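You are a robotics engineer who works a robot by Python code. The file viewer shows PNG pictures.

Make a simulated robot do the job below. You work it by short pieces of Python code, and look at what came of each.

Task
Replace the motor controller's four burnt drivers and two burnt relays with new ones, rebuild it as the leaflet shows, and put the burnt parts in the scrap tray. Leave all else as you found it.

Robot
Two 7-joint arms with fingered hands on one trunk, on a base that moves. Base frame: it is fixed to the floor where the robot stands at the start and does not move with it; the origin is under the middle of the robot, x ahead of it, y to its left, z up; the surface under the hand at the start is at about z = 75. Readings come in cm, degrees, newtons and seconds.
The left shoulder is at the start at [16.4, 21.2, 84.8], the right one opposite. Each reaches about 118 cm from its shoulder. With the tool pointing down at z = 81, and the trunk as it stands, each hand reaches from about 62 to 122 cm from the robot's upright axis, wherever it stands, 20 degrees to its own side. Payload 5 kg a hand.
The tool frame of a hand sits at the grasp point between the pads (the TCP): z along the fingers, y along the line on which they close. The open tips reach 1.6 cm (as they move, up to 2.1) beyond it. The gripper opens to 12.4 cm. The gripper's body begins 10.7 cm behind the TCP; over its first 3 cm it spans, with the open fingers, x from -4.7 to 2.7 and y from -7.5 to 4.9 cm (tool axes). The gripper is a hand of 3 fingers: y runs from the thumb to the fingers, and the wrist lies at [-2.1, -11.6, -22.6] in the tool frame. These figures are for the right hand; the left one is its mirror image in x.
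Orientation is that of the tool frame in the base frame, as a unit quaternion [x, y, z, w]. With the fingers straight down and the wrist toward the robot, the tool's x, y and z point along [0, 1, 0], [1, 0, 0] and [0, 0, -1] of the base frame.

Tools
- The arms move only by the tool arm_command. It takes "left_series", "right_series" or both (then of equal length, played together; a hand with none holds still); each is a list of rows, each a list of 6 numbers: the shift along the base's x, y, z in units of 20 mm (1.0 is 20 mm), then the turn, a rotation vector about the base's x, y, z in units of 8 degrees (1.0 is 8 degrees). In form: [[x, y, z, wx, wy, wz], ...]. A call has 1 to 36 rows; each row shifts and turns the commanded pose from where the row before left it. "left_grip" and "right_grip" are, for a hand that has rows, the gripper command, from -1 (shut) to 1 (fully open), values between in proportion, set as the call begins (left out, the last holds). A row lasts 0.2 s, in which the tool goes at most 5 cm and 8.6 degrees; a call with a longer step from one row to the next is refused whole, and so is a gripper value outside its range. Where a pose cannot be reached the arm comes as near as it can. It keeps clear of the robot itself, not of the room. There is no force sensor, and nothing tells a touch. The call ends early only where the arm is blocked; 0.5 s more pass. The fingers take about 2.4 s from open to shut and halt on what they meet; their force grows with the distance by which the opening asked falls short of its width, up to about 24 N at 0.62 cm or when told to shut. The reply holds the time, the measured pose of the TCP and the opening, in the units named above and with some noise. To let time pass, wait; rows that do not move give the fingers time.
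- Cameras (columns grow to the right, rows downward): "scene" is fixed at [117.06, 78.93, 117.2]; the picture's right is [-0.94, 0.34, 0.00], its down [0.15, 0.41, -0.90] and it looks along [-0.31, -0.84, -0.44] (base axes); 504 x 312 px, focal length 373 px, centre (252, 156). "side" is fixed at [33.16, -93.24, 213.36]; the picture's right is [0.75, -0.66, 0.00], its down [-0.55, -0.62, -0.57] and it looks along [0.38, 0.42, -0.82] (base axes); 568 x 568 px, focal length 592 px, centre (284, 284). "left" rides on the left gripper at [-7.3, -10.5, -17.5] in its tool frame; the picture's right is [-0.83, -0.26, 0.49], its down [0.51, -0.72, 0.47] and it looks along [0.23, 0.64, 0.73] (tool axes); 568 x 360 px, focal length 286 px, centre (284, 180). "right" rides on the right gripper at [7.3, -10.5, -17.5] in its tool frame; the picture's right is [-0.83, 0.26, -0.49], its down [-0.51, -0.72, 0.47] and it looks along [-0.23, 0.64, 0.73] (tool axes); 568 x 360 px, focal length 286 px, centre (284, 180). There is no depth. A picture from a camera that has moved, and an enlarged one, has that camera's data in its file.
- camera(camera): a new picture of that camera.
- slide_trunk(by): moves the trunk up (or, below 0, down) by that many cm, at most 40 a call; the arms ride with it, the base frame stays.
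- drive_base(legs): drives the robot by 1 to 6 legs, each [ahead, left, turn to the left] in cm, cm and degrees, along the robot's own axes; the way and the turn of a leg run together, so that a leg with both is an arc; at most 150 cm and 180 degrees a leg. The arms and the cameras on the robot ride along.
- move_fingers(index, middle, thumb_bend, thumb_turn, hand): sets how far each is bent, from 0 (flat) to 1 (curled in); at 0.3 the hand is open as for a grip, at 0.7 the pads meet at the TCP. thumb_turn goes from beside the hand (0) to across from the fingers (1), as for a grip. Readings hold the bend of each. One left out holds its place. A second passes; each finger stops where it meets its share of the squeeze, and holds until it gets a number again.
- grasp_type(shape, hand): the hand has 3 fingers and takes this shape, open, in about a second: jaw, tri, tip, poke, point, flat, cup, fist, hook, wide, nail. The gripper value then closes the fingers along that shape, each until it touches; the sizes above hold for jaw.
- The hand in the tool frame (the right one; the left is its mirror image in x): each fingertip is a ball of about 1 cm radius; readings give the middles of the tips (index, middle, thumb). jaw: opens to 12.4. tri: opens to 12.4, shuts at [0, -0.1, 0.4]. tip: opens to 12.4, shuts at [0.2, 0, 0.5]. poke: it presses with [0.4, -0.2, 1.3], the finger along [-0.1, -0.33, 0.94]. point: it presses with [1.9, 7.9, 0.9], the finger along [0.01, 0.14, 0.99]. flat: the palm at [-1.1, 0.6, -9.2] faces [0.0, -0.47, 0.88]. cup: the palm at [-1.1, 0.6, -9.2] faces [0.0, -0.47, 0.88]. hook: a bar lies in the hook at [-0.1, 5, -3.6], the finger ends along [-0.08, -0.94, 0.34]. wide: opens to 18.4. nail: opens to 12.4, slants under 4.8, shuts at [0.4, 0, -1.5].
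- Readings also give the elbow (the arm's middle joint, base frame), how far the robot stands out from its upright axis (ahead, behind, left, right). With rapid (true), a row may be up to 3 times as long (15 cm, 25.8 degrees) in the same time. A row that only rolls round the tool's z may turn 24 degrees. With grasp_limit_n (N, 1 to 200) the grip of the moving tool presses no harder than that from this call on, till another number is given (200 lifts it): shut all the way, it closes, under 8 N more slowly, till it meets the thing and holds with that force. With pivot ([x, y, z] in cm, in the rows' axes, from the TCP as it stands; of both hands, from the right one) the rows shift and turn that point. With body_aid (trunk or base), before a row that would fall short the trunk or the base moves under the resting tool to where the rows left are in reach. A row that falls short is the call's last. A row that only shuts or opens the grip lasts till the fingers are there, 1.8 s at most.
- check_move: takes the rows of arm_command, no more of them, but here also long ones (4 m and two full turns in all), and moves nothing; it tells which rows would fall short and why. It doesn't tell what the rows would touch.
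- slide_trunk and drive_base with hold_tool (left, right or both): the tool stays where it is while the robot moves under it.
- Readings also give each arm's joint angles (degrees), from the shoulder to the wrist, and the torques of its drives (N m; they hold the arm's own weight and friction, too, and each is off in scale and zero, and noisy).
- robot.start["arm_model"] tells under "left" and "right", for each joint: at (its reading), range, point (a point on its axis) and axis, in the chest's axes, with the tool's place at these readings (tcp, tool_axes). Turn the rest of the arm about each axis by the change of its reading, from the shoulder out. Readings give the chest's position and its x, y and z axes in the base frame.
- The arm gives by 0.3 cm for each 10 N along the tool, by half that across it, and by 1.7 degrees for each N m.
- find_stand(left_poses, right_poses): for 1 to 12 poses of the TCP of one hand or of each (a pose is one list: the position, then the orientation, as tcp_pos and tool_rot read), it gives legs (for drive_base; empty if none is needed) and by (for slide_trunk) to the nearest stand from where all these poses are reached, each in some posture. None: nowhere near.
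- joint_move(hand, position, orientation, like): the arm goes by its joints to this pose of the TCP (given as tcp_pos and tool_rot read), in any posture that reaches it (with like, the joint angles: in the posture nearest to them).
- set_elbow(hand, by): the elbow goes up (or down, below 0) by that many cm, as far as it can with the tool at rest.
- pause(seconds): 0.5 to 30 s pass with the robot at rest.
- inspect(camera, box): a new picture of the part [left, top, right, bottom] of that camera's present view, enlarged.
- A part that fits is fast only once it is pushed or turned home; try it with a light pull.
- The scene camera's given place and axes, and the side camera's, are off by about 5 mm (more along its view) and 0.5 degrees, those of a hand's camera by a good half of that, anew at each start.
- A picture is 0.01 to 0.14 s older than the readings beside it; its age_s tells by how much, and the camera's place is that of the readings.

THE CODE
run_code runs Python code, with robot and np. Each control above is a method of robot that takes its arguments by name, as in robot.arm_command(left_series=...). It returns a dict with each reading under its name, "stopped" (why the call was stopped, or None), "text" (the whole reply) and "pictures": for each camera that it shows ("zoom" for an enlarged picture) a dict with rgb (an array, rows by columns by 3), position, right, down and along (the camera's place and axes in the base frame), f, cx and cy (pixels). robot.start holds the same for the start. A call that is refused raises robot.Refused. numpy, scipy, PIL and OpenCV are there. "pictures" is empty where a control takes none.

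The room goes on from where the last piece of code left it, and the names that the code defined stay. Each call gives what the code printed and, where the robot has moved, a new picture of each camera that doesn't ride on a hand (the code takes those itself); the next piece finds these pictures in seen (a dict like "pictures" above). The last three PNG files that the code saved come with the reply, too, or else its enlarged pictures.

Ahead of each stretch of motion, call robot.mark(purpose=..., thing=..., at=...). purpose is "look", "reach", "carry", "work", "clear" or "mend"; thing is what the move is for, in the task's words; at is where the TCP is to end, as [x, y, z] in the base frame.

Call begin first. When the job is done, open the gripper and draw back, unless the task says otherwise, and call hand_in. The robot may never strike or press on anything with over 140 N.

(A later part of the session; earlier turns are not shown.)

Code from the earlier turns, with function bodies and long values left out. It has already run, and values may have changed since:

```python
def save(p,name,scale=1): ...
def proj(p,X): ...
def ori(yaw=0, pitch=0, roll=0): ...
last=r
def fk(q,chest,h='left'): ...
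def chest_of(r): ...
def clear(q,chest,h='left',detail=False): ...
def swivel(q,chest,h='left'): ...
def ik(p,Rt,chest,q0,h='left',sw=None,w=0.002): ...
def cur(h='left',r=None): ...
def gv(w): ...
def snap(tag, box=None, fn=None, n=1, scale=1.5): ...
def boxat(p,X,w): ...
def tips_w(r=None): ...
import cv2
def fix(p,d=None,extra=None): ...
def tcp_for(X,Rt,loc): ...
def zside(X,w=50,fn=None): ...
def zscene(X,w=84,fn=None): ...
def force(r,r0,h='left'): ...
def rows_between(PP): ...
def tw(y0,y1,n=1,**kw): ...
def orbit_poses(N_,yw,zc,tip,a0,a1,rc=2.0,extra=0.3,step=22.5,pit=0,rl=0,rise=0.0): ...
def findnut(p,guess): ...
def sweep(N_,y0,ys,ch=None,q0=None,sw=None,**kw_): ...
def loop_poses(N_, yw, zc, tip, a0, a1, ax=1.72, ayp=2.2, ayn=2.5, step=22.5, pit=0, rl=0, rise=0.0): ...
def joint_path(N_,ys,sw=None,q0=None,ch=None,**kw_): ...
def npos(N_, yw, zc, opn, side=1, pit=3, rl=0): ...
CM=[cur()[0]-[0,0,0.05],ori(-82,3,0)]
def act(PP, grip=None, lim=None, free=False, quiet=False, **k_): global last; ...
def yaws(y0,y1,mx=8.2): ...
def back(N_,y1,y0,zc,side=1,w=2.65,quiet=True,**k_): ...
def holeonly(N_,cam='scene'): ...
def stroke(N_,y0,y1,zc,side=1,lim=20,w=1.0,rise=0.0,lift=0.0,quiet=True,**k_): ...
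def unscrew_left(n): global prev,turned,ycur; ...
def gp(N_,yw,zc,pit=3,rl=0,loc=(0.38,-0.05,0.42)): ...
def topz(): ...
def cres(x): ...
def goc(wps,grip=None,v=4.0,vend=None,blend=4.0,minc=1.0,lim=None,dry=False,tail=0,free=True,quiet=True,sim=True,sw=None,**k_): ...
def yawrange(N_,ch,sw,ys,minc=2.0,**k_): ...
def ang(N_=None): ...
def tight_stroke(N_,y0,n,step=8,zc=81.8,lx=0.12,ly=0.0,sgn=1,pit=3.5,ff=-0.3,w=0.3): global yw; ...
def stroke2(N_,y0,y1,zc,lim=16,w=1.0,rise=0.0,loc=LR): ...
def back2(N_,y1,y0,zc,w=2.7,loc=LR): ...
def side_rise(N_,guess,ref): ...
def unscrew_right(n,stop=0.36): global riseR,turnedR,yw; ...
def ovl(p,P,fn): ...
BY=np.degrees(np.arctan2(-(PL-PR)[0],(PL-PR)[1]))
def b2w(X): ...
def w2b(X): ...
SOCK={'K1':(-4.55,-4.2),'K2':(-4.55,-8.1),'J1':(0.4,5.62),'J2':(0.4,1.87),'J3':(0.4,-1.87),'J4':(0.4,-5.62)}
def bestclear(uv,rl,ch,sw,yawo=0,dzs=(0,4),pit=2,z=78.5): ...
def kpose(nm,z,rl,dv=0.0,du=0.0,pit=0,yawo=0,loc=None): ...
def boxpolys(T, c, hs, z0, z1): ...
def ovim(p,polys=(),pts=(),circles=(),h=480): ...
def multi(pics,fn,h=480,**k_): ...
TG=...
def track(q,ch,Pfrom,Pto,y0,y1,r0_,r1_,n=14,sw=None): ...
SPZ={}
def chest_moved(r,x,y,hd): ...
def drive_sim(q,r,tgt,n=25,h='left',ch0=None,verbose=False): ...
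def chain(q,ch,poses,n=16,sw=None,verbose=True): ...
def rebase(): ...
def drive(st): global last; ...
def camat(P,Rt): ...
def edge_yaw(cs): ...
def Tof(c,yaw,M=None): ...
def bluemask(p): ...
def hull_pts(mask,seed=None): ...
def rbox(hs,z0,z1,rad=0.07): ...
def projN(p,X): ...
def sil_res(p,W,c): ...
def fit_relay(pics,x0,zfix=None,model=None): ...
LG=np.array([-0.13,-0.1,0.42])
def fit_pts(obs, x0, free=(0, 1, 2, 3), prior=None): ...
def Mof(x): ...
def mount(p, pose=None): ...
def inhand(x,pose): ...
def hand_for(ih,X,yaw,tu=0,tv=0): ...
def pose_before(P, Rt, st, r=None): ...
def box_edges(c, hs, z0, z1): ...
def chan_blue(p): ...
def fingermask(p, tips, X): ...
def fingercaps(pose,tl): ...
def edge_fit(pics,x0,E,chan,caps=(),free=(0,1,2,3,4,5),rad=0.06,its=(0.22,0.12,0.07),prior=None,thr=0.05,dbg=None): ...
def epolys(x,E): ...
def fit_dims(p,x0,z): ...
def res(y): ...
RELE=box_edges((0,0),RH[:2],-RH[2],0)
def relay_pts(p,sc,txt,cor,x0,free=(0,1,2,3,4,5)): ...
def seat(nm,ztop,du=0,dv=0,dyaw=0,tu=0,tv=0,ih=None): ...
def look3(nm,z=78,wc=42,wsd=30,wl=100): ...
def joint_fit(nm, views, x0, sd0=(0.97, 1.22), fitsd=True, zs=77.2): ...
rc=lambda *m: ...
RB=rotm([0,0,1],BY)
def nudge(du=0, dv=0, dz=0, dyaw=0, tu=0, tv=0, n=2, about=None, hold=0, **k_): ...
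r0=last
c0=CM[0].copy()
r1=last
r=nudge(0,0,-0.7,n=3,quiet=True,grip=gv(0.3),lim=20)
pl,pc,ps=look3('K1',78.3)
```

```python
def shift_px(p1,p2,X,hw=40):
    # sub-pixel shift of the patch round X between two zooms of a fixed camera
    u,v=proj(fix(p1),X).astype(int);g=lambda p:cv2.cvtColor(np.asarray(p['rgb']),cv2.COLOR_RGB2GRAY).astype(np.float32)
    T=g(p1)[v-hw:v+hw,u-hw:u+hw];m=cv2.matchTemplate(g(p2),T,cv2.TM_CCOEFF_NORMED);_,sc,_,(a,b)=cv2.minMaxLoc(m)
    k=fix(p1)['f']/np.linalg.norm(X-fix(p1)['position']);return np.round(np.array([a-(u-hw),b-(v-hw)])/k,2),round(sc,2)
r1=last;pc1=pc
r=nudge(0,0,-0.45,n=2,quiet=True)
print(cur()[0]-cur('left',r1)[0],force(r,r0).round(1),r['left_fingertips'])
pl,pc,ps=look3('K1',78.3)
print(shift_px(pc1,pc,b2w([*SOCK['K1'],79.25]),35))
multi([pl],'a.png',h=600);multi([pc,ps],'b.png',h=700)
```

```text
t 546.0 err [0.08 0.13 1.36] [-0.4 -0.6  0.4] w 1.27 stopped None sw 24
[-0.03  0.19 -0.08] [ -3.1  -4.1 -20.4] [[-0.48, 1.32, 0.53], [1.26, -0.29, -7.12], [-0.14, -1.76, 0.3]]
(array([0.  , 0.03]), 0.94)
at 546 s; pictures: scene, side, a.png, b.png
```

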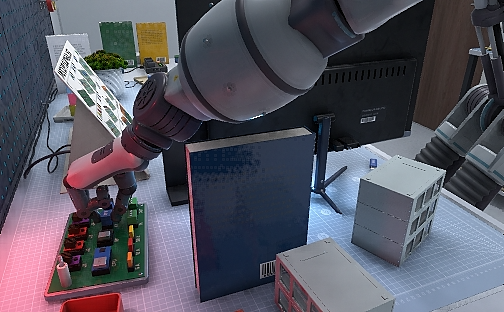

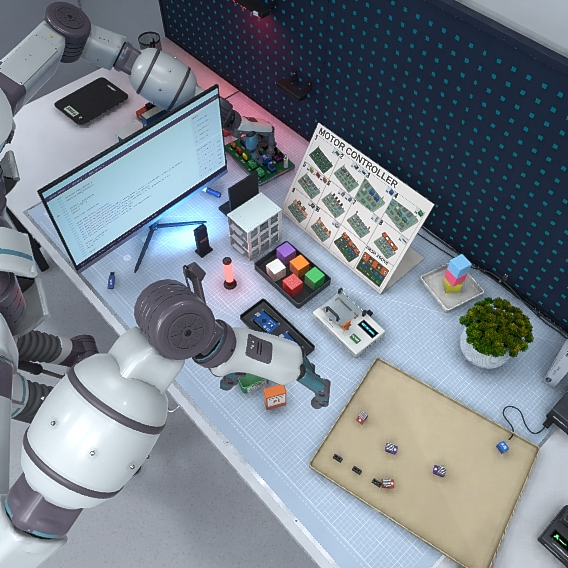

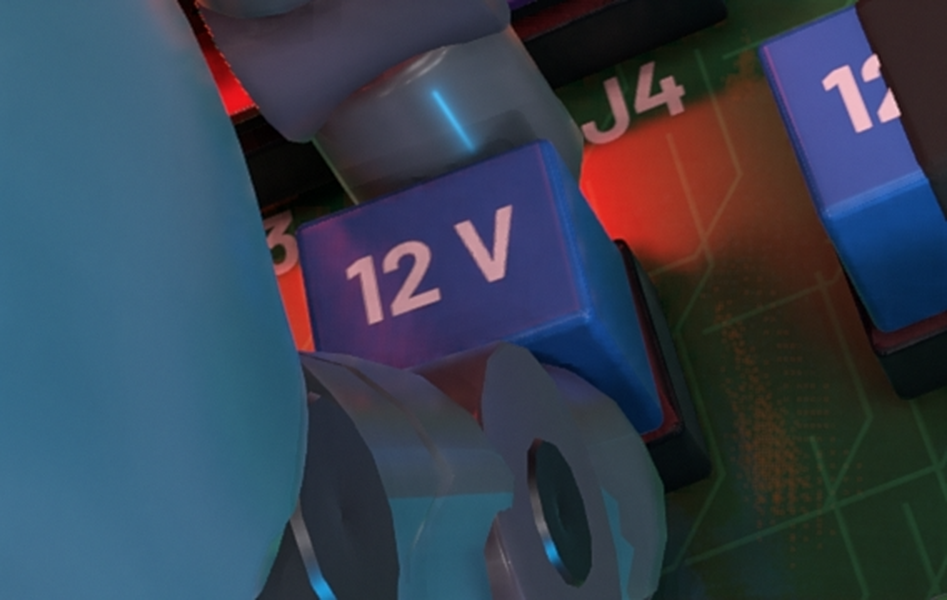

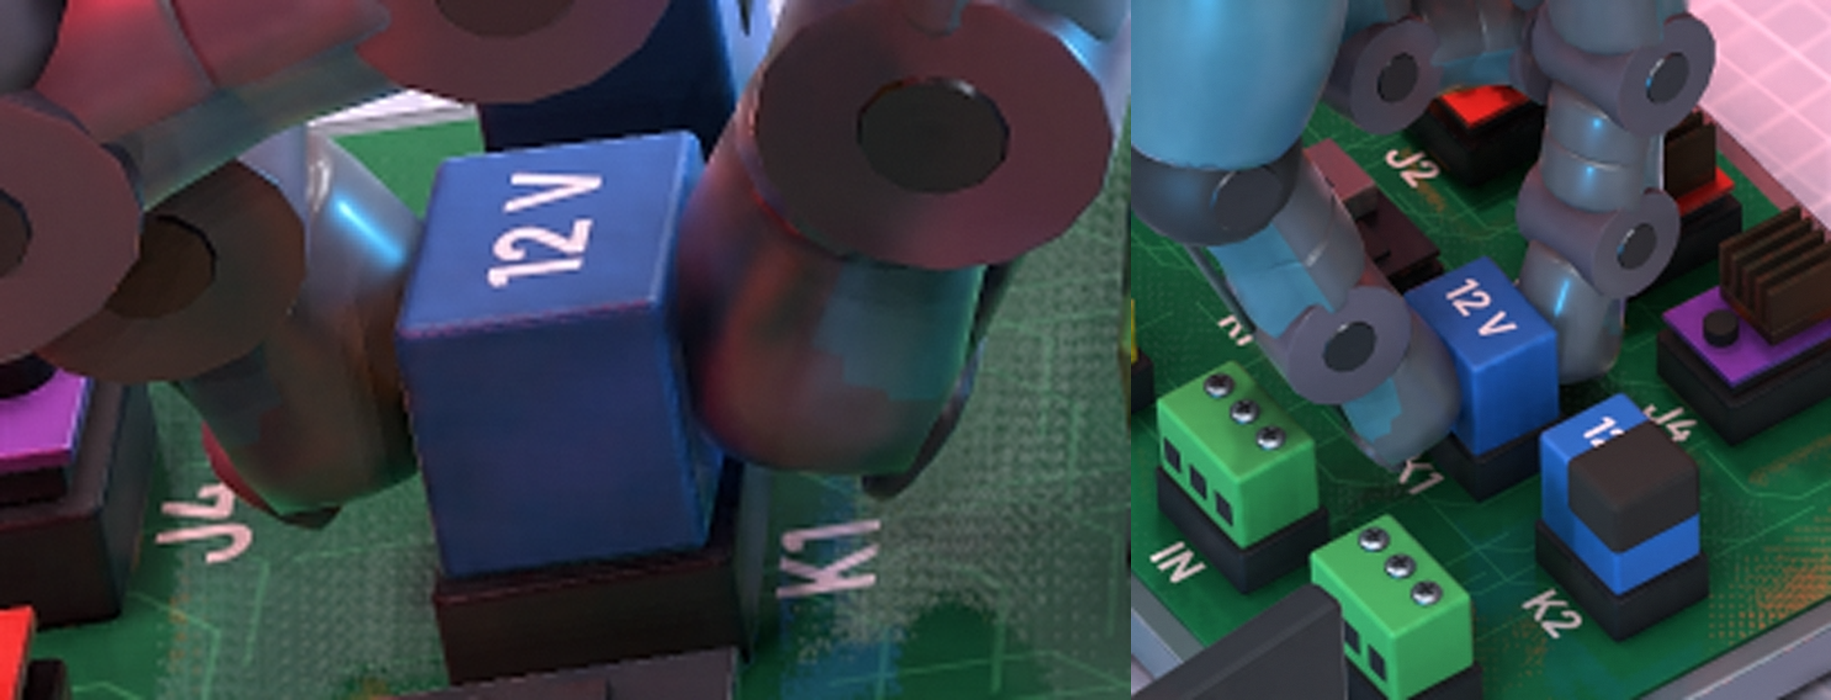

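```python
pc1=pc
r=nudge(0,0,1.7,n=3,quiet=True,grip=gv(0.3),lim=14)
print(force(r,r0).round(1),r['left_fingertips'])
pl,pc,ps=look3('K1',78.3)
print(shift_px(pc1,pc,b2w([*SOCK['K1'],79.25]),35))
multi([pc,ps],'b.png',h=600)
```

```text
t 547.0 err [ 0.14 -0.01 -0.05] [ 0.  -0.   0.1] w 1.14 stopped None sw 25
[-1.6 -1.5  3.4] [[-0.36, 1.3, 0.45], [1.26, -0.29, -7.12], [0.1, -1.76, 0.33]]
(array([0.02, 0.  ]), 0.96)
at 547 s; pictures: scene, side, b.png
```

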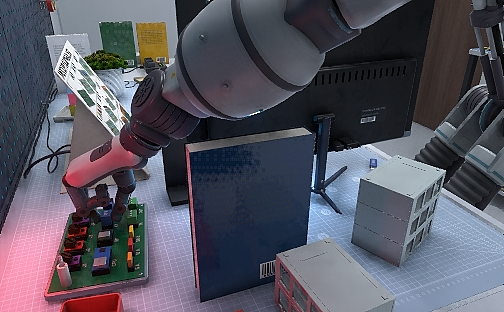

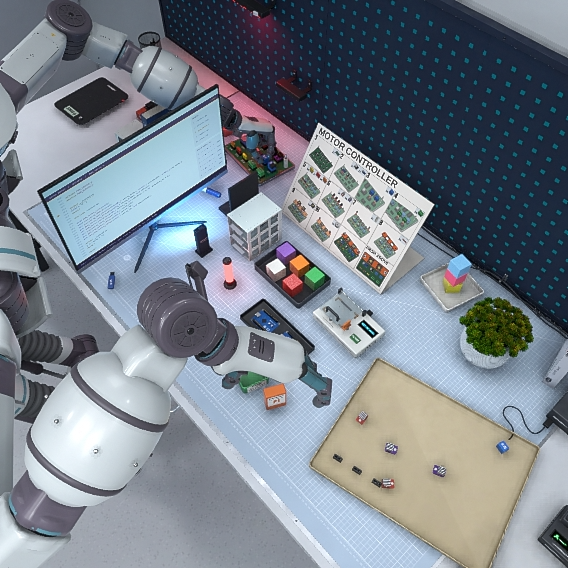

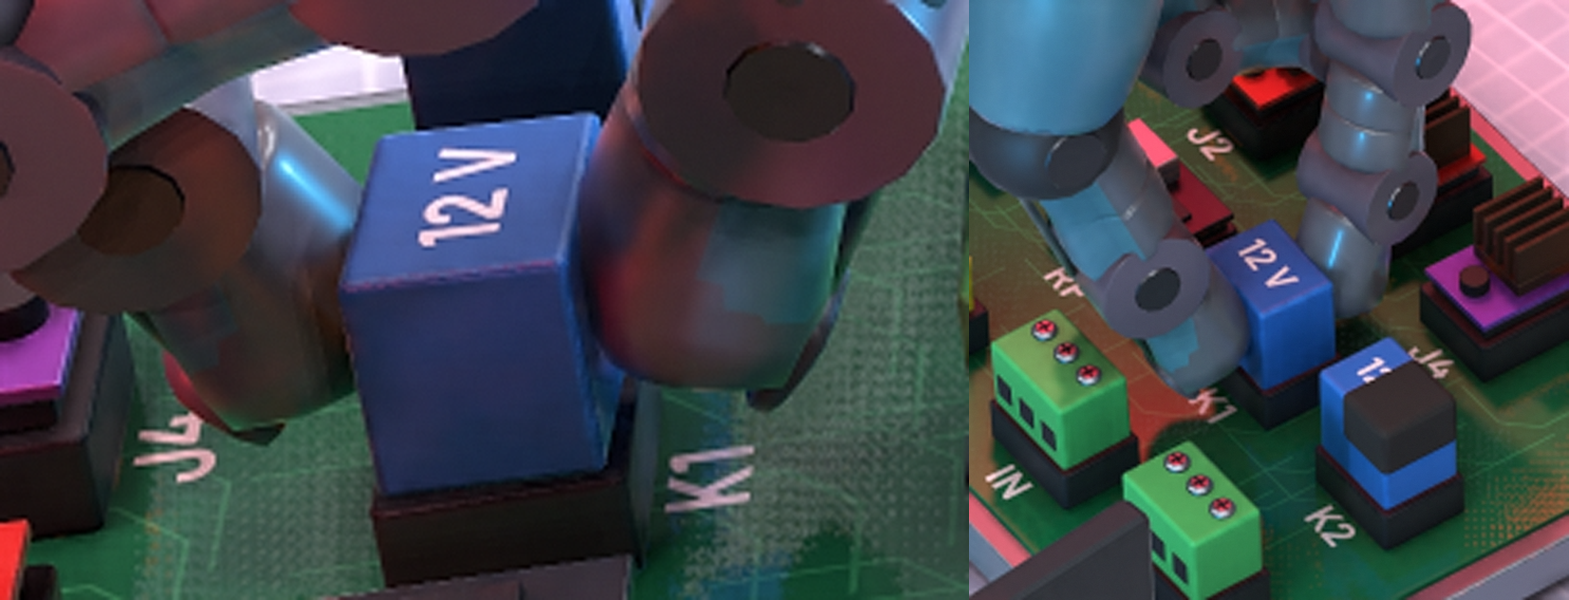

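```python
chS=chest_of(last);qK=np.array(last['left_joint angles']);print(swivel(qK,chS))
for dy in (-5,0,4):
  for rl in (-14,-17,-20,-23):
    Rt=ori(BY+dy,0,rl);P=tcp_for(b2w([*SOCK['K2'],78.7]),Rt,LG)
    q,e=ik(P,Rt,chS,qK)
    print(dy,rl,'free sw %.0f'%swivel(q,chS),clear(q,chS,'left',True),[(sw,clear(ik(P,Rt,chS,qK,sw=sw)[0],chS,'left',True)[0]) for sw in (32,)])
```

```text
25.128155015328257
-5 -14 free sw 28 [(2.1, 'monitor', 'wrist'), (4.1, 'book', 'fore15'), (4.2, 'bulge', 'wrist')] [(32, (2.2, 'monitor', 'wrist'))]
-5 -17 free sw 29 [(2.1, 'monitor', 'cam'), (3.7, 'book', 'fore15'), (4.9, 'bulge', 'wrist')] [(32, (2.1, 'monitor', 'cam'))]
-5 -20 free sw 31 [(1.9, 'monitor', 'cam'), (3.3, 'book', 'fore15'), (5.6, 'bulge', 'wrist')] [(32, (1.9, 'monitor', 'cam'))]
-5 -23 free sw 41 [(1.9, 'monitor', 'cam'), (3.5, 'book', 'fore5'), (6.0, 'bulge', 'cam')] [(32, (1.9, 'monitor', 'cam'))]
0 -14 free sw 26 [(1.0, 'monitor', 'wrist'), (3.2, 'bulge', 'wrist'), (4.0, 'book', 'fore15')] [(32, (1.2, 'monitor', 'wrist'))]
0 -17 free sw 26 [(2.0, 'monitor', 'wrist'), (3.3, 'book', 'fore15'), (3.7, 'bulge', 'wrist')] [(32, (2.2, 'monitor', 'wrist'))]
0 -20 free sw 26 [(2.2, 'monitor', 'cam'), (2.7, 'book', 'fore15'), (4.4, 'bulge', 'wrist')] [(32, (2.2, 'monitor', 'cam'))]
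0 -23 free sw 27 [(1.9, 'monitor', 'cam'), (2.2, 'book', 'fore15'), (5.0, 'bulge', 'wrist')] [(32, (1.9, 'monitor', 'cam'))]
4 -14 free sw 24 [(0.1, 'monitor', 'wrist'), (2.4, 'bulge', 'wrist'), (4.0, 'book', 'fore15')] [(32, (0.3, 'monitor', 'wrist'))]
4 -17 free sw 24 [(1.1, 'monitor', 'wrist'), (2.8, 'bulge', 'wrist'), (3.2, 'book', 'fore15')] [(32, (1.3, 'monitor', 'wrist'))]
4 -20 free sw 24 [(2.1, 'monitor', 'wrist'), (2.5, 'book', 'fore15'), (3.4, 'bulge', 'wrist')] [(32, (2.3, 'monitor', 'wrist'))]
4 -23 free sw 24 [(1.8, 'book', 'fore15'), (2.1, 'monitor', 'cam'), (4.0, 'bulge', 'wrist')] [(32, (2.1, 'monitor', 'cam'))]
at 547 s; pictures: none, as the robot has not moved
```

```python
robot.mark(purpose='clear',thing='new relay in K1',at=list(map(float,CM[0].round(1))))
r=act([tuple(CM)],grip=gv(2.6),quiet=True)
K2P=kpose('K2',78.68,-18,dv=0.15,du=0.0,loc=LG)
robot.mark(purpose='reach',thing='burnt relay K2',at=list(map(float,K2P[0].round(1))))
mid=kpose('K2',80.3,-17,dv=0.9,loc=LG)
r=goc([(CM[0]+RB@[0,-0.3,1.5],CM[1]),mid,K2P],v=2,vend=0.4,blend=1.5,quiet=False)
pl,pc,ps=look3('K2',78.6)
tc=[(t,0.85) for t in tips_w()[[0,2]]]
multi([mount(pl)],'a.png',h=600,circles=tc);multi([pc,ps],'b.png',h=600,circles=tc);print([w2b(t).round(2) for t in tips_w()])
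```

```text
t 548.5 err [ 0.03 -0.08  0.17] [ 0.  -0.   0.1] w 2.75 stopped None sw 25
plan 5 rows; min clearance ((1.6, 'monitor', 'cam'), 1, 0.0) ik err 0.0 q end [ 115.   54. -123.   86.   54.  -23.   81.]
t 550.0 stopped None | tcp [122.13  13.93  79.12] yaw -5.8 z [-0.032 -0.303 -0.952] | w 2.45 q [114.7, 53.7, -122.8, 86.0, 54.1, -23.0, 80.9] sw 26 [(2.4, 'monitor', 'wrist'), (3.1, 'book', 'fore15')]
   tips [[-0.22, 2.29, 0.46], [1.16, -0.39, -5.66], [0.02, -2.39, 0.39]] tq [35.98, -0.93, 15.51, -0.81, -0.42, 0.6, 0.27] base [31.71, 6.2, -17.9] chest [36.03, 4.81, 126.99]
   t 550.0 err [-0.04  0.01  0.08] [ 0.2  0.  -0.1] w 2.45 stopped None sw 26
[array([-2.33, -8.09, 78.75]), array([-5.  , -4.9 , 84.16]), array([-7.01, -7.82, 78.75])]
at 550 s; pictures: scene, side, a.png, b.png
```

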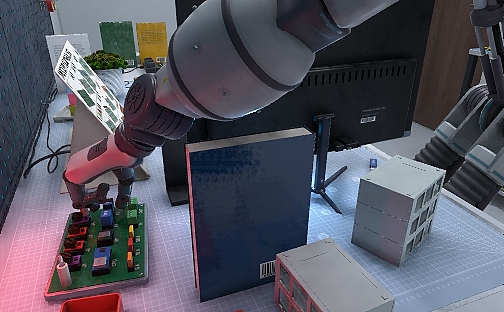

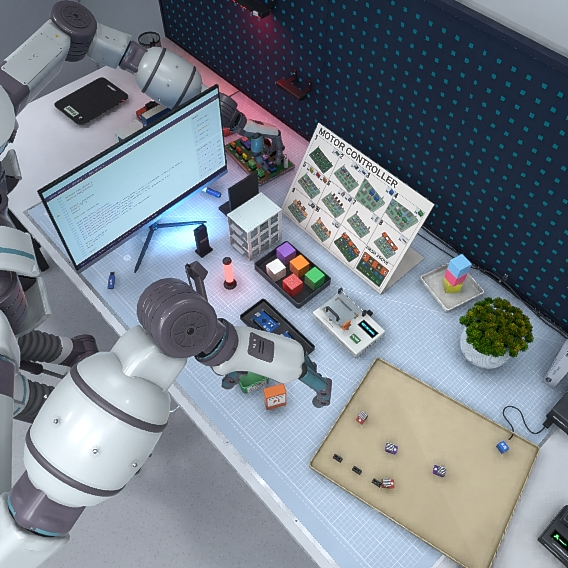

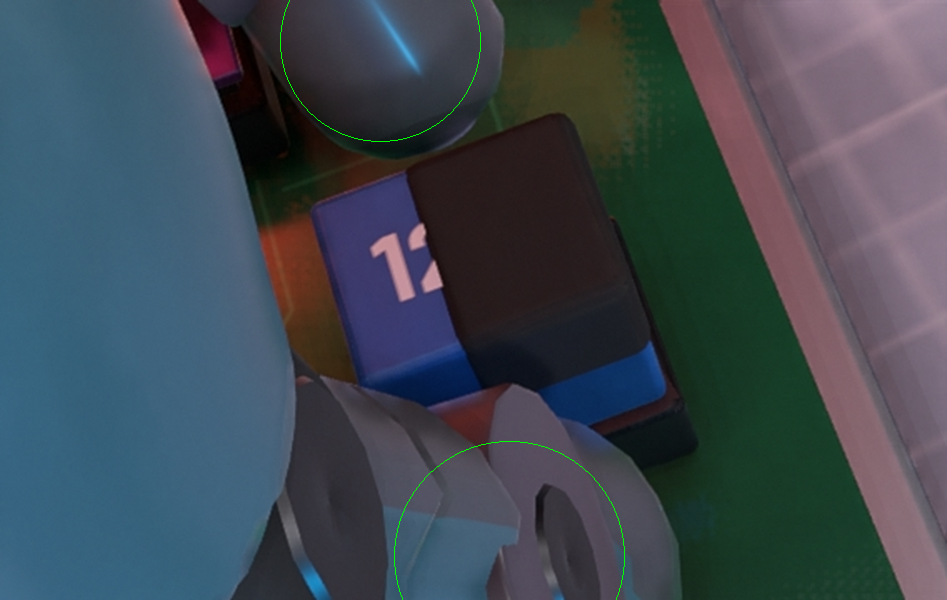

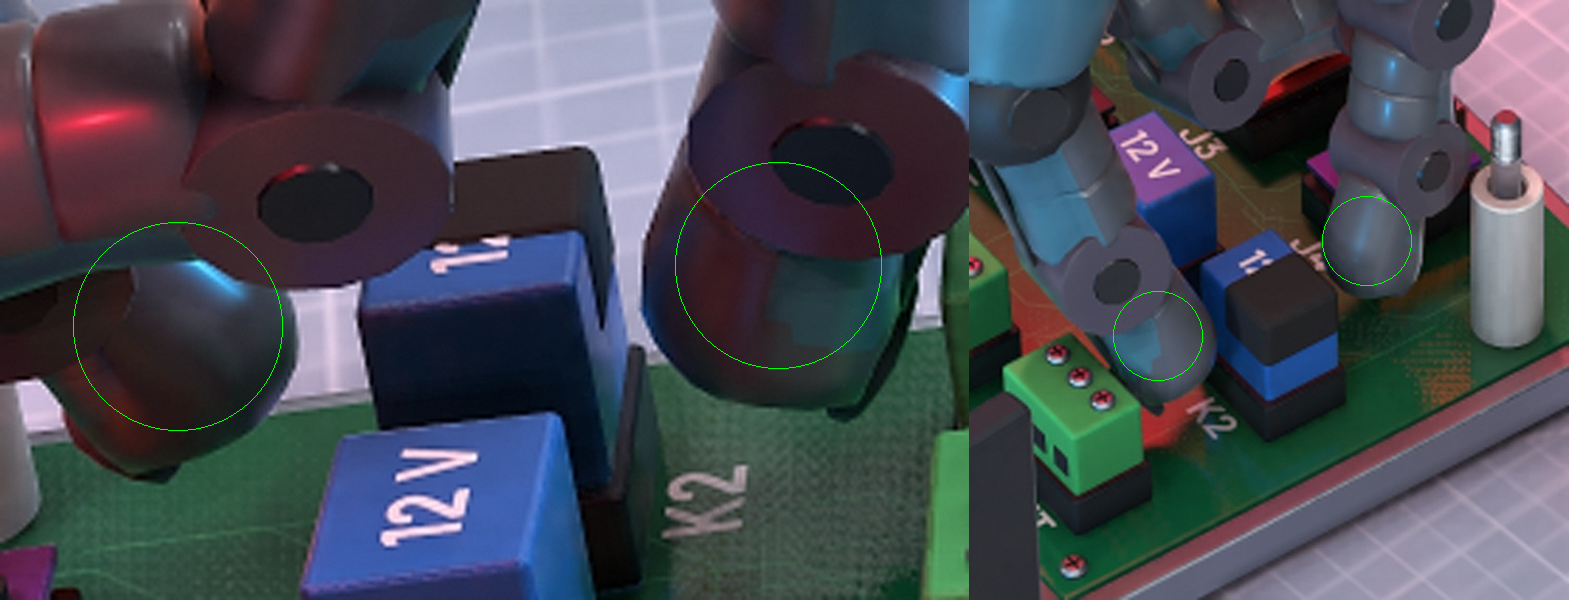

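```python
r=act([tuple(CM)]*3,grip=gv(0.3),lim=18,quiet=True);r0=r;print(r['left_fingertips'])
pcb=zscene(b2w([-4,-6,77]),w=100)
robot.mark(purpose='work',thing='burnt relay K2 out of its socket',at=list(map(float,(CM[0]+[0,0,3]).round(1))))
r=nudge(0,0,1.05,n=4,quiet=True)
print(cur()[0]-cur('left',r0)[0],force(r,r0).round(1),r['left_fingertips'])
pc2=zscene(b2w([-4,-6,77]),w=100)
print('board',shift_px(pcb,pc2,b2w([0.2,-5.6,78.5]),18),shift_px(pcb,pc2,b2w([-9.5,-4.2,78.5]),18))
pl,pc,ps=look3('K2',78.6)
multi([mount(pl)],'a.png',h=500);multi([pc2,ps],'b.png',h=600)
```

```text
t 551.5 err [ 0.02 -0.13 -0.04] [ 0.2  0.  -0. ] w 1.01 stopped None sw 26
[[-0.34, 1.48, 0.43], [1.22, -0.49, -6.49], [0.01, -1.6, 0.41]]
   t 552.9 err [ 0.03 -0.   -0.1 ] [ 0.1 -0.   0. ] w 1.02 stopped None sw 26
[0.01 0.13 0.99] [-1.6 -1.5 -1.6] [[-0.37, 1.59, 0.46], [1.21, -0.16, -7.08], [0.06, -1.48, 0.24]]
board (array([0., 0.]), 0.99) (array([0., 0.]), 1.0)
at 553 s; pictures: scene, side, a.png, b.png
```

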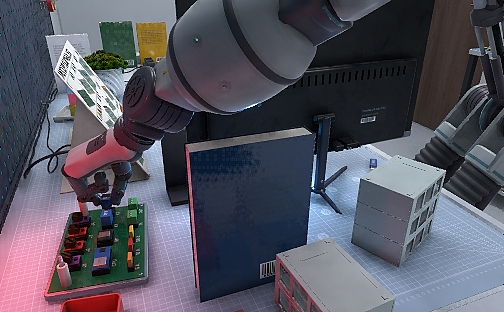

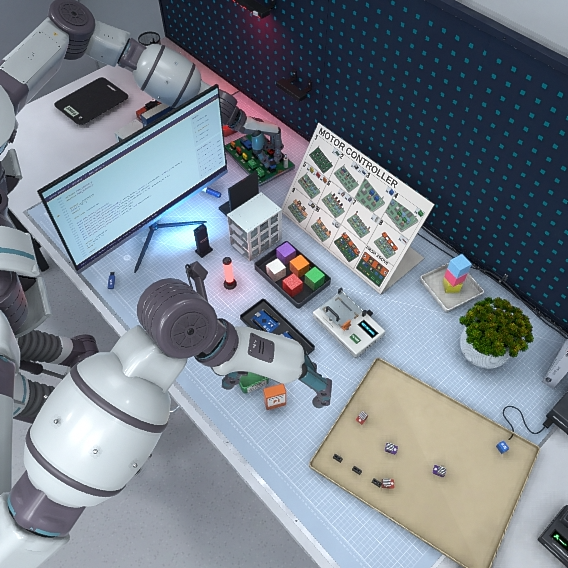

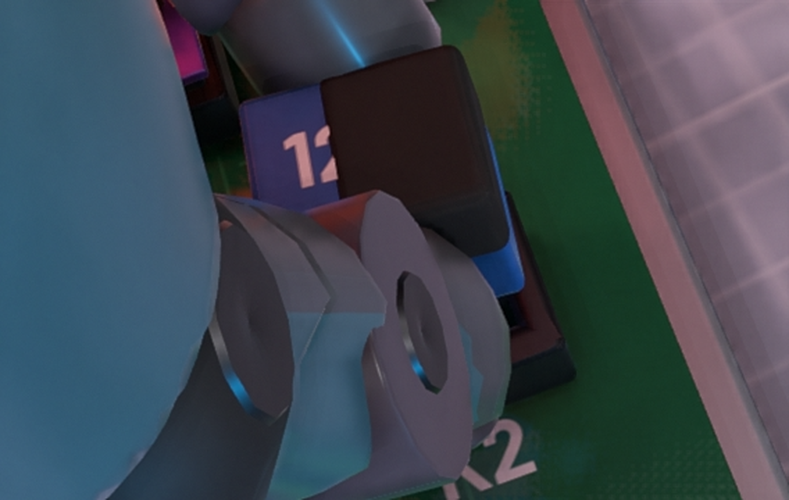

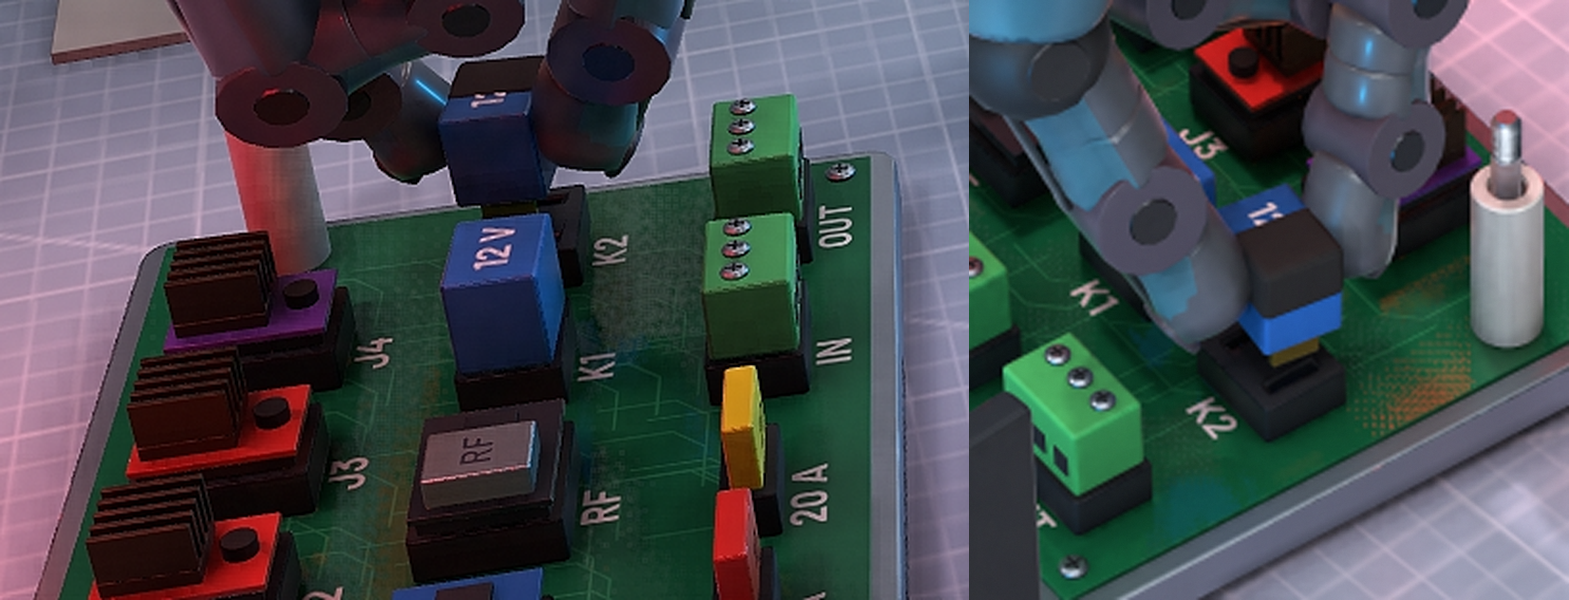

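```python
T2=(np.array([122.4,15.5,114.]),ori(BY,0,-18))
qT,_=ik(*T2,chest_of(last),np.array([144.4,60.8,-117.8,93.6,83.2,-53.7,52.0]));print(qT.round(0))
for ST in [(33.5,-74,-14),(34,-78,-14),(34,-74,-18)]:
    ch=chest_moved(last,*ST);q=qT.copy();tp=fk(q,ch)[2];print(ST,tp.round(1),drive_sim(q,last,ST)[:1])
    y0=BY+ST[2]+17.9
    chain(q,ch,[(tp,y0,-18),((67,-16,90),-15,-18),((67,-16,78),-15,-18),((72,-26,92),-45,-18),((102.5,-92.1,88),-194.5,-18),((102.5,-92.1,77.9),-194.5,-18)],n=12)
```

```text
[ 142.   62. -117.   94.   86.  -49.   54.]
(33.5, -74, -14) [123.3 -58.6 114. ] [(4.5, 'leaf1', 'part', np.float64(0.25))]
   [ 67 -16  90] -15 q [ 130.  147. -110.  116.  109.  -62.  -33.] sw -4 (10.7, 'leaf1', 'hand') 0.0
   [ 67 -16  78] -15 q [ 137.  147. -124.  109.  104.  -56.  -40.] sw -2 (7.2, 'desk', 'hand') 0.0
   [ 72 -26  92] -45 q [ 134.  134. -113.  120.  112.  -72.  -42.] sw -6 (7.0, 'stick', 'hand') 0.0
   [102.5 -92.1  88. ] -194.5 q [ 116.    2. -118.   57.  125. -104. -125.] sw 25 (7.6, 'plant', 'thumb') 0.0
   [102.5 -92.1  77.9] -194.5 q [ 108.   -1. -121.   48.  122. -100. -129.] sw 26 (7.1, 'desk', 'hand') 0.0
(34, -78, -14) [123.8 -62.6 114. ] [(4.5, 'leaf1', 'part', np.float64(0.25))]
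   [ 67 -16  90] -15 q [ 134.  147. -108.  111.  108.  -68.  -36.] sw -9 (11.3, 'monitor', 'wrist') 0.0
   [ 67 -16  78] -15 q [ 140.  147. -121.  104.  105.  -62.  -44.] sw -5 (7.2, 'desk', 'hand') 0.0
   [ 72 -26  92] -45 q [ 136.  135. -112.  115.  113.  -77.  -46.] sw -8 (7.0, 'stick', 'hand') 0.0
   [102.5 -92.1  88. ] -194.5 q [ 118.    7. -119.   65.  125. -101. -124.] sw 27 (7.6, 'plant', 'thumb') 0.0
   [102.5 -92.1  77.9] -194.5 q [ 110.    4. -122.   57.  122.  -97. -128.] sw 27 (7.1, 'desk', 'hand') 0.0
(34, -74, -18) [124.7 -64.9 114. ] [(4.5, 'leaf1', 'part', np.float64(0.21))]
   [ 67 -16  90] -15 q [ 110.  147. -110.  116.  126.  -47.  -45.] sw 17 (11.5, 'monitor', 'wrist') 0.0
   [ 67 -16  78] -15 q [ 119.  143. -125.  109.  122.  -41.  -52.] sw 19 (7.2, 'desk', 'hand') 0.0
   [ 72 -26  92] -45 q [ 112.  135. -107.  120.  124.  -59.  -53.] sw 13 (7.0, 'stick', 'hand') 0.0
   [102.5 -92.1  88. ] -194.5 q [ 111.   11. -107.   63.  117. -107. -119.] sw 14 (7.6, 'plant', 'thumb') 0.0
   [102.5 -92.1  77.9] -194.5 q [ 105.    7. -110.   55.  113. -102. -124.] sw 15 (7.1, 'desk', 'hand') 0.0
at 553 s; pictures: none, as the robot has not moved
```

```python
def chk(r):
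    if r['stopped']:raise RuntimeError('stopped: '+str(r['stopped']))
    return r
robot.mark(purpose='carry',thing='burnt relay K2 to the scrap tray',at=[67.3,-16.0,77.9])
w=[(np.array([122.7,14.3,101.]),CM[1]),T2]
r=chk(goc(w,blend=6,quiet=False,grip=gv(0.3),lim=12))
pcE=zscene(b2w([-4,-6,77]),w=100);psE=zside(b2w([*SOCK['K2'],77.5]),w=30)
assert drive_sim(np.array(r['left_joint angles']),r,(33.5,-74,-15))[0][0]>3
r=chk(drive((33.5,-74,-15)))
Rs_=ori(-22,0,-18);SP2=np.array([67.0,-16.0,77.95])
w=[(np.array([90,-36,105.]),ori(-12,0,-18)),(SP2+[1,-0.5,11],Rs_),(SP2,Rs_)]
rows=goc(w,blend=9,dry=True);print(robot.check_move(left_series=rows)['text'])
multi([pcE,psE],'b.png',h=600)
```

```text
plan 12 rows; min clearance ((2.4, 'monitor', 'cam'), 1, 0.0) ik err 0.0 q end [ 143.   61. -118.   94.   86.  -49.   54.]
t 555.8 stopped None | tcp [122.36  15.52 113.85] yaw -5.8 z [-0.033 -0.305 -0.952] | w 1.2 q [142.4, 61.6, -115.4, 94.1, 85.7, -50.0, 54.0] sw 10 [(9.9, 'monitor', 'thumb'), (12.1, 'wall', 'hand')]
   tips [[-0.24, 1.6, 0.49], [1.21, -0.16, -7.08], [0.07, -1.55, 0.29]] tq [32.41, -13.65, 20.52, -2.24, -0.41, 1.11, 0.19] base [31.7, 6.2, -17.9] chest [36.09, 4.83, 126.47]
   t 555.8 err [-0.04  0.02 -0.15] [ 0.2  0.1 -0.1] w 1.2 stopped None sw 10
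sim [(4.3, 'leaf1', 'part', np.float64(0.25))]
t 563.2 stopped None | tcp [123.31 -60.34 113.86] yaw -2.9 z [-0.015 -0.303 -0.953] | w 1.08 q [142.4, 61.5, -115.5, 94.1, 85.7, -50.0, 54.0] sw 10 [(11.4, 'wall', 'hand'), (21.6, 'leaf1', 'hand')]
   tips [[-0.18, 1.61, 0.53], [1.21, -0.16, -7.08], [0.01, -1.61, 0.34]] tq [32.76, -12.79, 18.1, -2.36, -0.34, 1.01, 0.13] base [33.27, -74.05, -14.7] chest [37.55, -75.27, 126.6]
plan 25 rows; min clearance ((7.0, 'stick', 'hand'), 24, 0.0) ik err 0.0 q end [ 140.  147. -122.  107.  104.  -63.  -46.]
every row is in reach
left fingertips at the last pose, as now bent (base frame): [[68.2, -16.9, 77.6], [68.0, -12.8, 84.4], [65.4, -15.5, 77.7]]
at 563 s; pictures: scene, side, b.png
```

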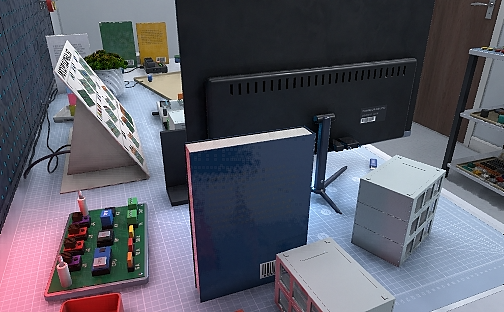

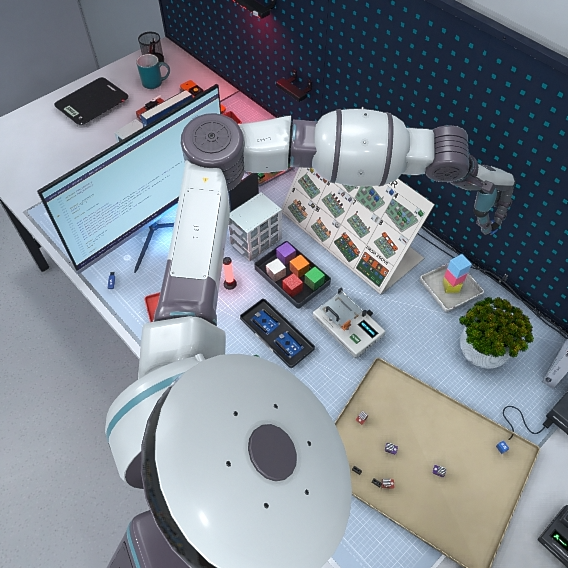

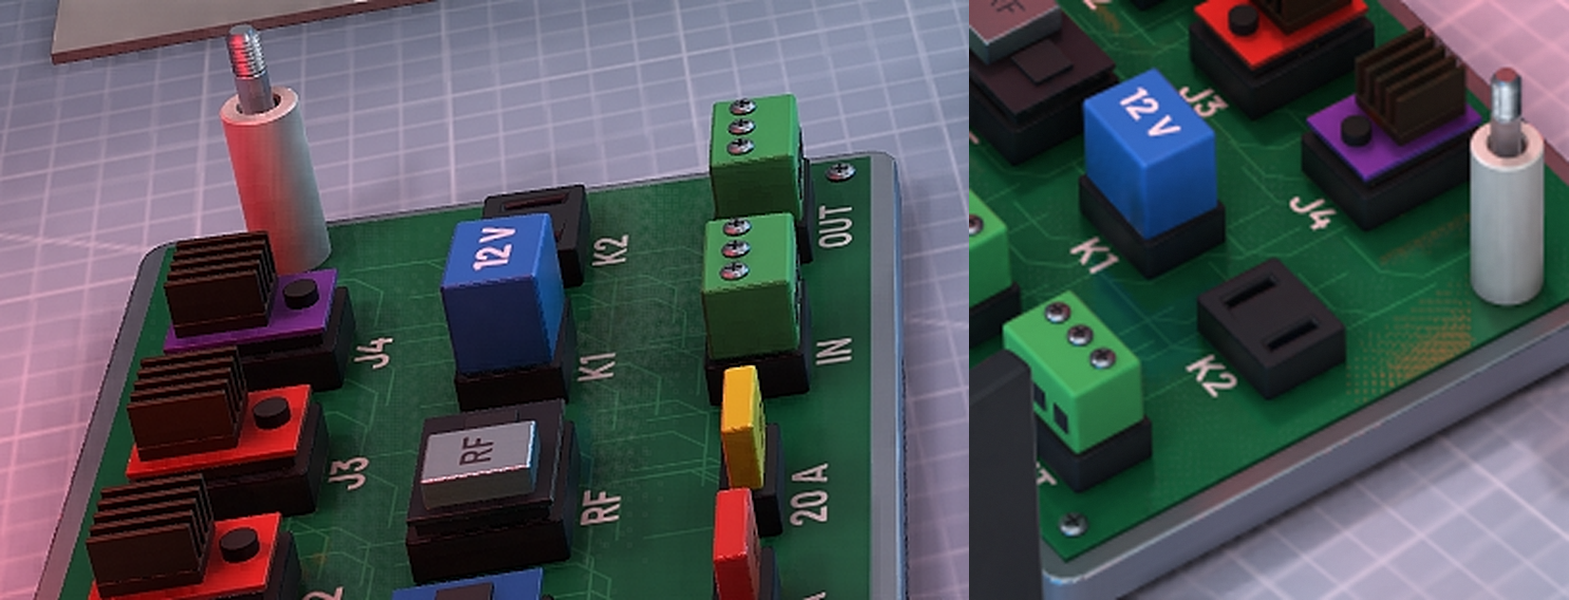

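```python
SP2=np.array([66.6,-12.3,77.85])
robot.mark(purpose='carry',thing='burnt relay K2 to the scrap tray',at=list(map(float,SP2)))
w=[(np.array([90,-36,105.]),ori(-12,0,-18)),(SP2+[1,-1.0,11],Rs_),(SP2,Rs_)]
rows=goc(w,blend=9,dry=True,vend=0.4);t=robot.check_move(left_series=rows)['text'];print(t[:200]);assert t.startswith('every')
r=chk(goc(w,blend=9,vend=0.4,quiet=False))
p=snap('drop2');p=snap('drop2z',boxat(fix(p),cur()[0],200));save(p,'a.png',1.5)
```

```text
plan 26 rows; min clearance ((6.8, 'monitor', 'wrist'), 26, 0.0) ik err 0.0 q end [ 143.  147. -120.  102.  104.  -69.  -49.]
every row is in reach
left fingertips at the last pose, as now bent (base frame): [[67.8, -13.2, 77.5], [67.6, -9.1, 84.3], [65.0, -11.8, 77.5]]
plan 26 rows; min clearance ((6.8, 'monitor', 'wrist'), 26, 0.0) ik err 0.0 q end [ 143.  147. -120.  102.  104.  -69.  -49.]
t 568.8 stopped None | tcp [ 66.36 -12.26  77.97] yaw -22.1 z [-0.122 -0.285 -0.951] | w 1.09 q [126.6, 138.8, -123.8, 101.9, 120.1, -53.5, -55.8] sw 12 [(6.8, 'monitor', 'wrist'), (7.0, 'desk', 'hand')]
   tips [[-0.16, 1.57, 0.51], [1.21, -0.16, -7.08], [0.01, -1.61, 0.34]] tq [-16.26, -8.52, 16.12, 4.77, 1.08, -0.15, 0.17] base [33.27, -74.06, -14.7] chest [37.52, -75.25, 126.63]
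   t 568.8 err [-0.24  0.04  0.12] [ 0.1  0.4 -0.1] w 1.09 stopped None sw 12
at 569 s; pictures: scene, side, a.png
```

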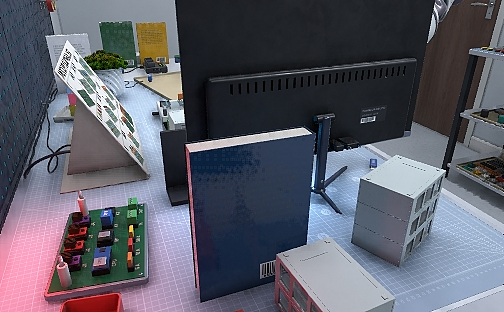

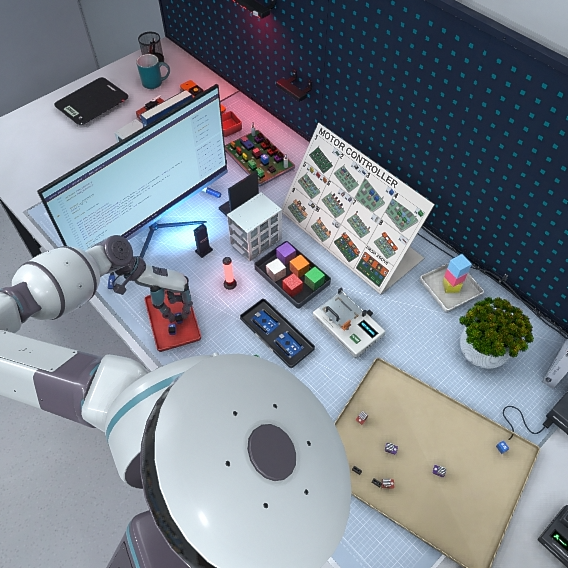

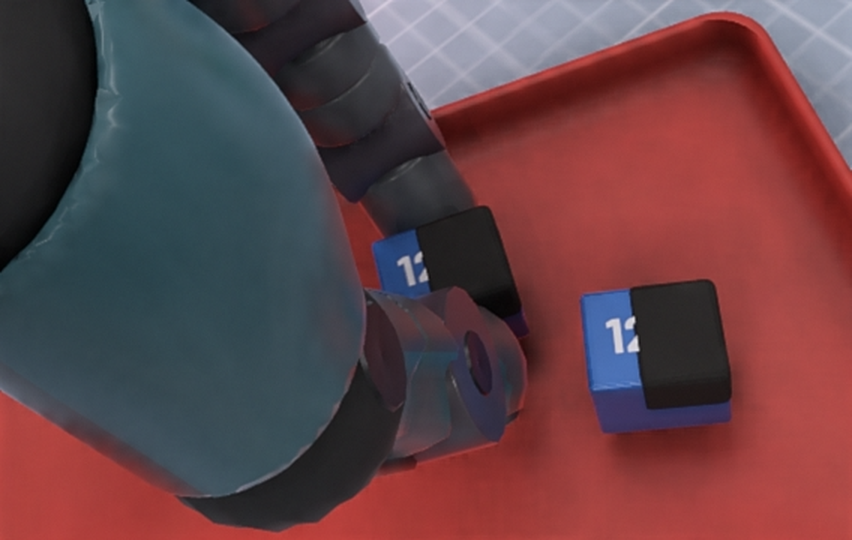

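```python
robot.mark(purpose='clear',thing='burnt relay K2 in the scrap tray',at=list(map(float,SP2)))
r=act([tuple(CM)],grip=gv(2.8),quiet=True)
pB=zside([102.6,-92.1,77.5],w=40);print('B moved?',shift_px(SPZ['B'],zside(TG['B'][0],w=40),np.array([102.5,-92.1,77.5]),70))
RBo=ori(-194.5,0,-18);GB=np.array([102.65,-92.12,77.5]);PB=tcp_for(GB,RBo,LG)
w=[(CM[0]+[0.3,-0.3,6.5],ori(-24,0,-18)),(np.array([77,-38,92.]),ori(-80,0,-18)),(np.array([95,-80,91.]),ori(-172,0,-18)),(PB+[-0.5,0.5,8],RBo),(PB+[0,0,3.6],RBo)]
rows=goc(w,dry=True,blend=8);t=robot.check_move(left_series=rows)['text'];print(t[:200]);assert t.startswith('every')
robot.mark(purpose='reach',thing='new relay for K2',at=list(map(float,PB.round(1))))
r=chk(goc(w,blend=8,quiet=False))
p=snap('B_1',fn='l.png',scale=2);pzB=snap('B_1z',boxat(fix(p),GB,95));pc=zscene(GB+[0,0,1.5],w=50)
pol=epolys(np.array([*GB[:2],78.1,-194.5,0,0]),RELE);tc=[(t,0.85) for t in tips_w()[[0,2]]]
multi([mount(pzB),pc],'a.png',h=560,polys=pol,circles=tc)
```

```text
t 570.5 err [-0.14  0.06  0.11] [ 0.1  0.3 -0.1] w 2.62 stopped None sw 12
B moved? (array([0., 0.]), 1.0)
plan 28 rows; min clearance ((6.9, 'monitor', 'wrist'), 1, 0.0) ik err 0.0 q end [ 109.    3. -113.   52.  117. -104. -126.]
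every row is in reach
left fingertips at the last pose, as now bent (base frame): [[100.3, -91.4, 80.9], [102.1, -95.4, 86.8], [105.0, -92.8, 81.1]]
plan 28 rows; min clearance ((6.9, 'monitor', 'wrist'), 1, 0.0) ik err 0.0 q end [ 109.    3. -113.   52.  117. -104. -126.]
t 576.7 stopped None | tcp [102.39 -92.39  81.56] yaw 165.4 z [ 0.078  0.3   -0.951] | w 2.62 q [108.6, 2.9, -112.5, 52.5, 116.6, -104.2, -125.6] sw 18 [(8.3, 'gbook', 'cam'), (10.7, 'desk', 'hand')]
   tips [[-0.05, 2.36, 0.63], [1.34, -0.41, -5.69], [-0.03, -2.56, 0.41]] tq [46.72, -1.95, 11.87, -1.37, 0.38, -1.19, 0.06] base [33.27, -74.06, -14.7] chest [37.47, -75.24, 126.64]
   t 576.7 err [-0.1  -0.05  0.1 ] [ 0.   0.  -0.1] w 2.62 stopped None sw 18
at 577 s; pictures: scene, side, l.png, a.png
```

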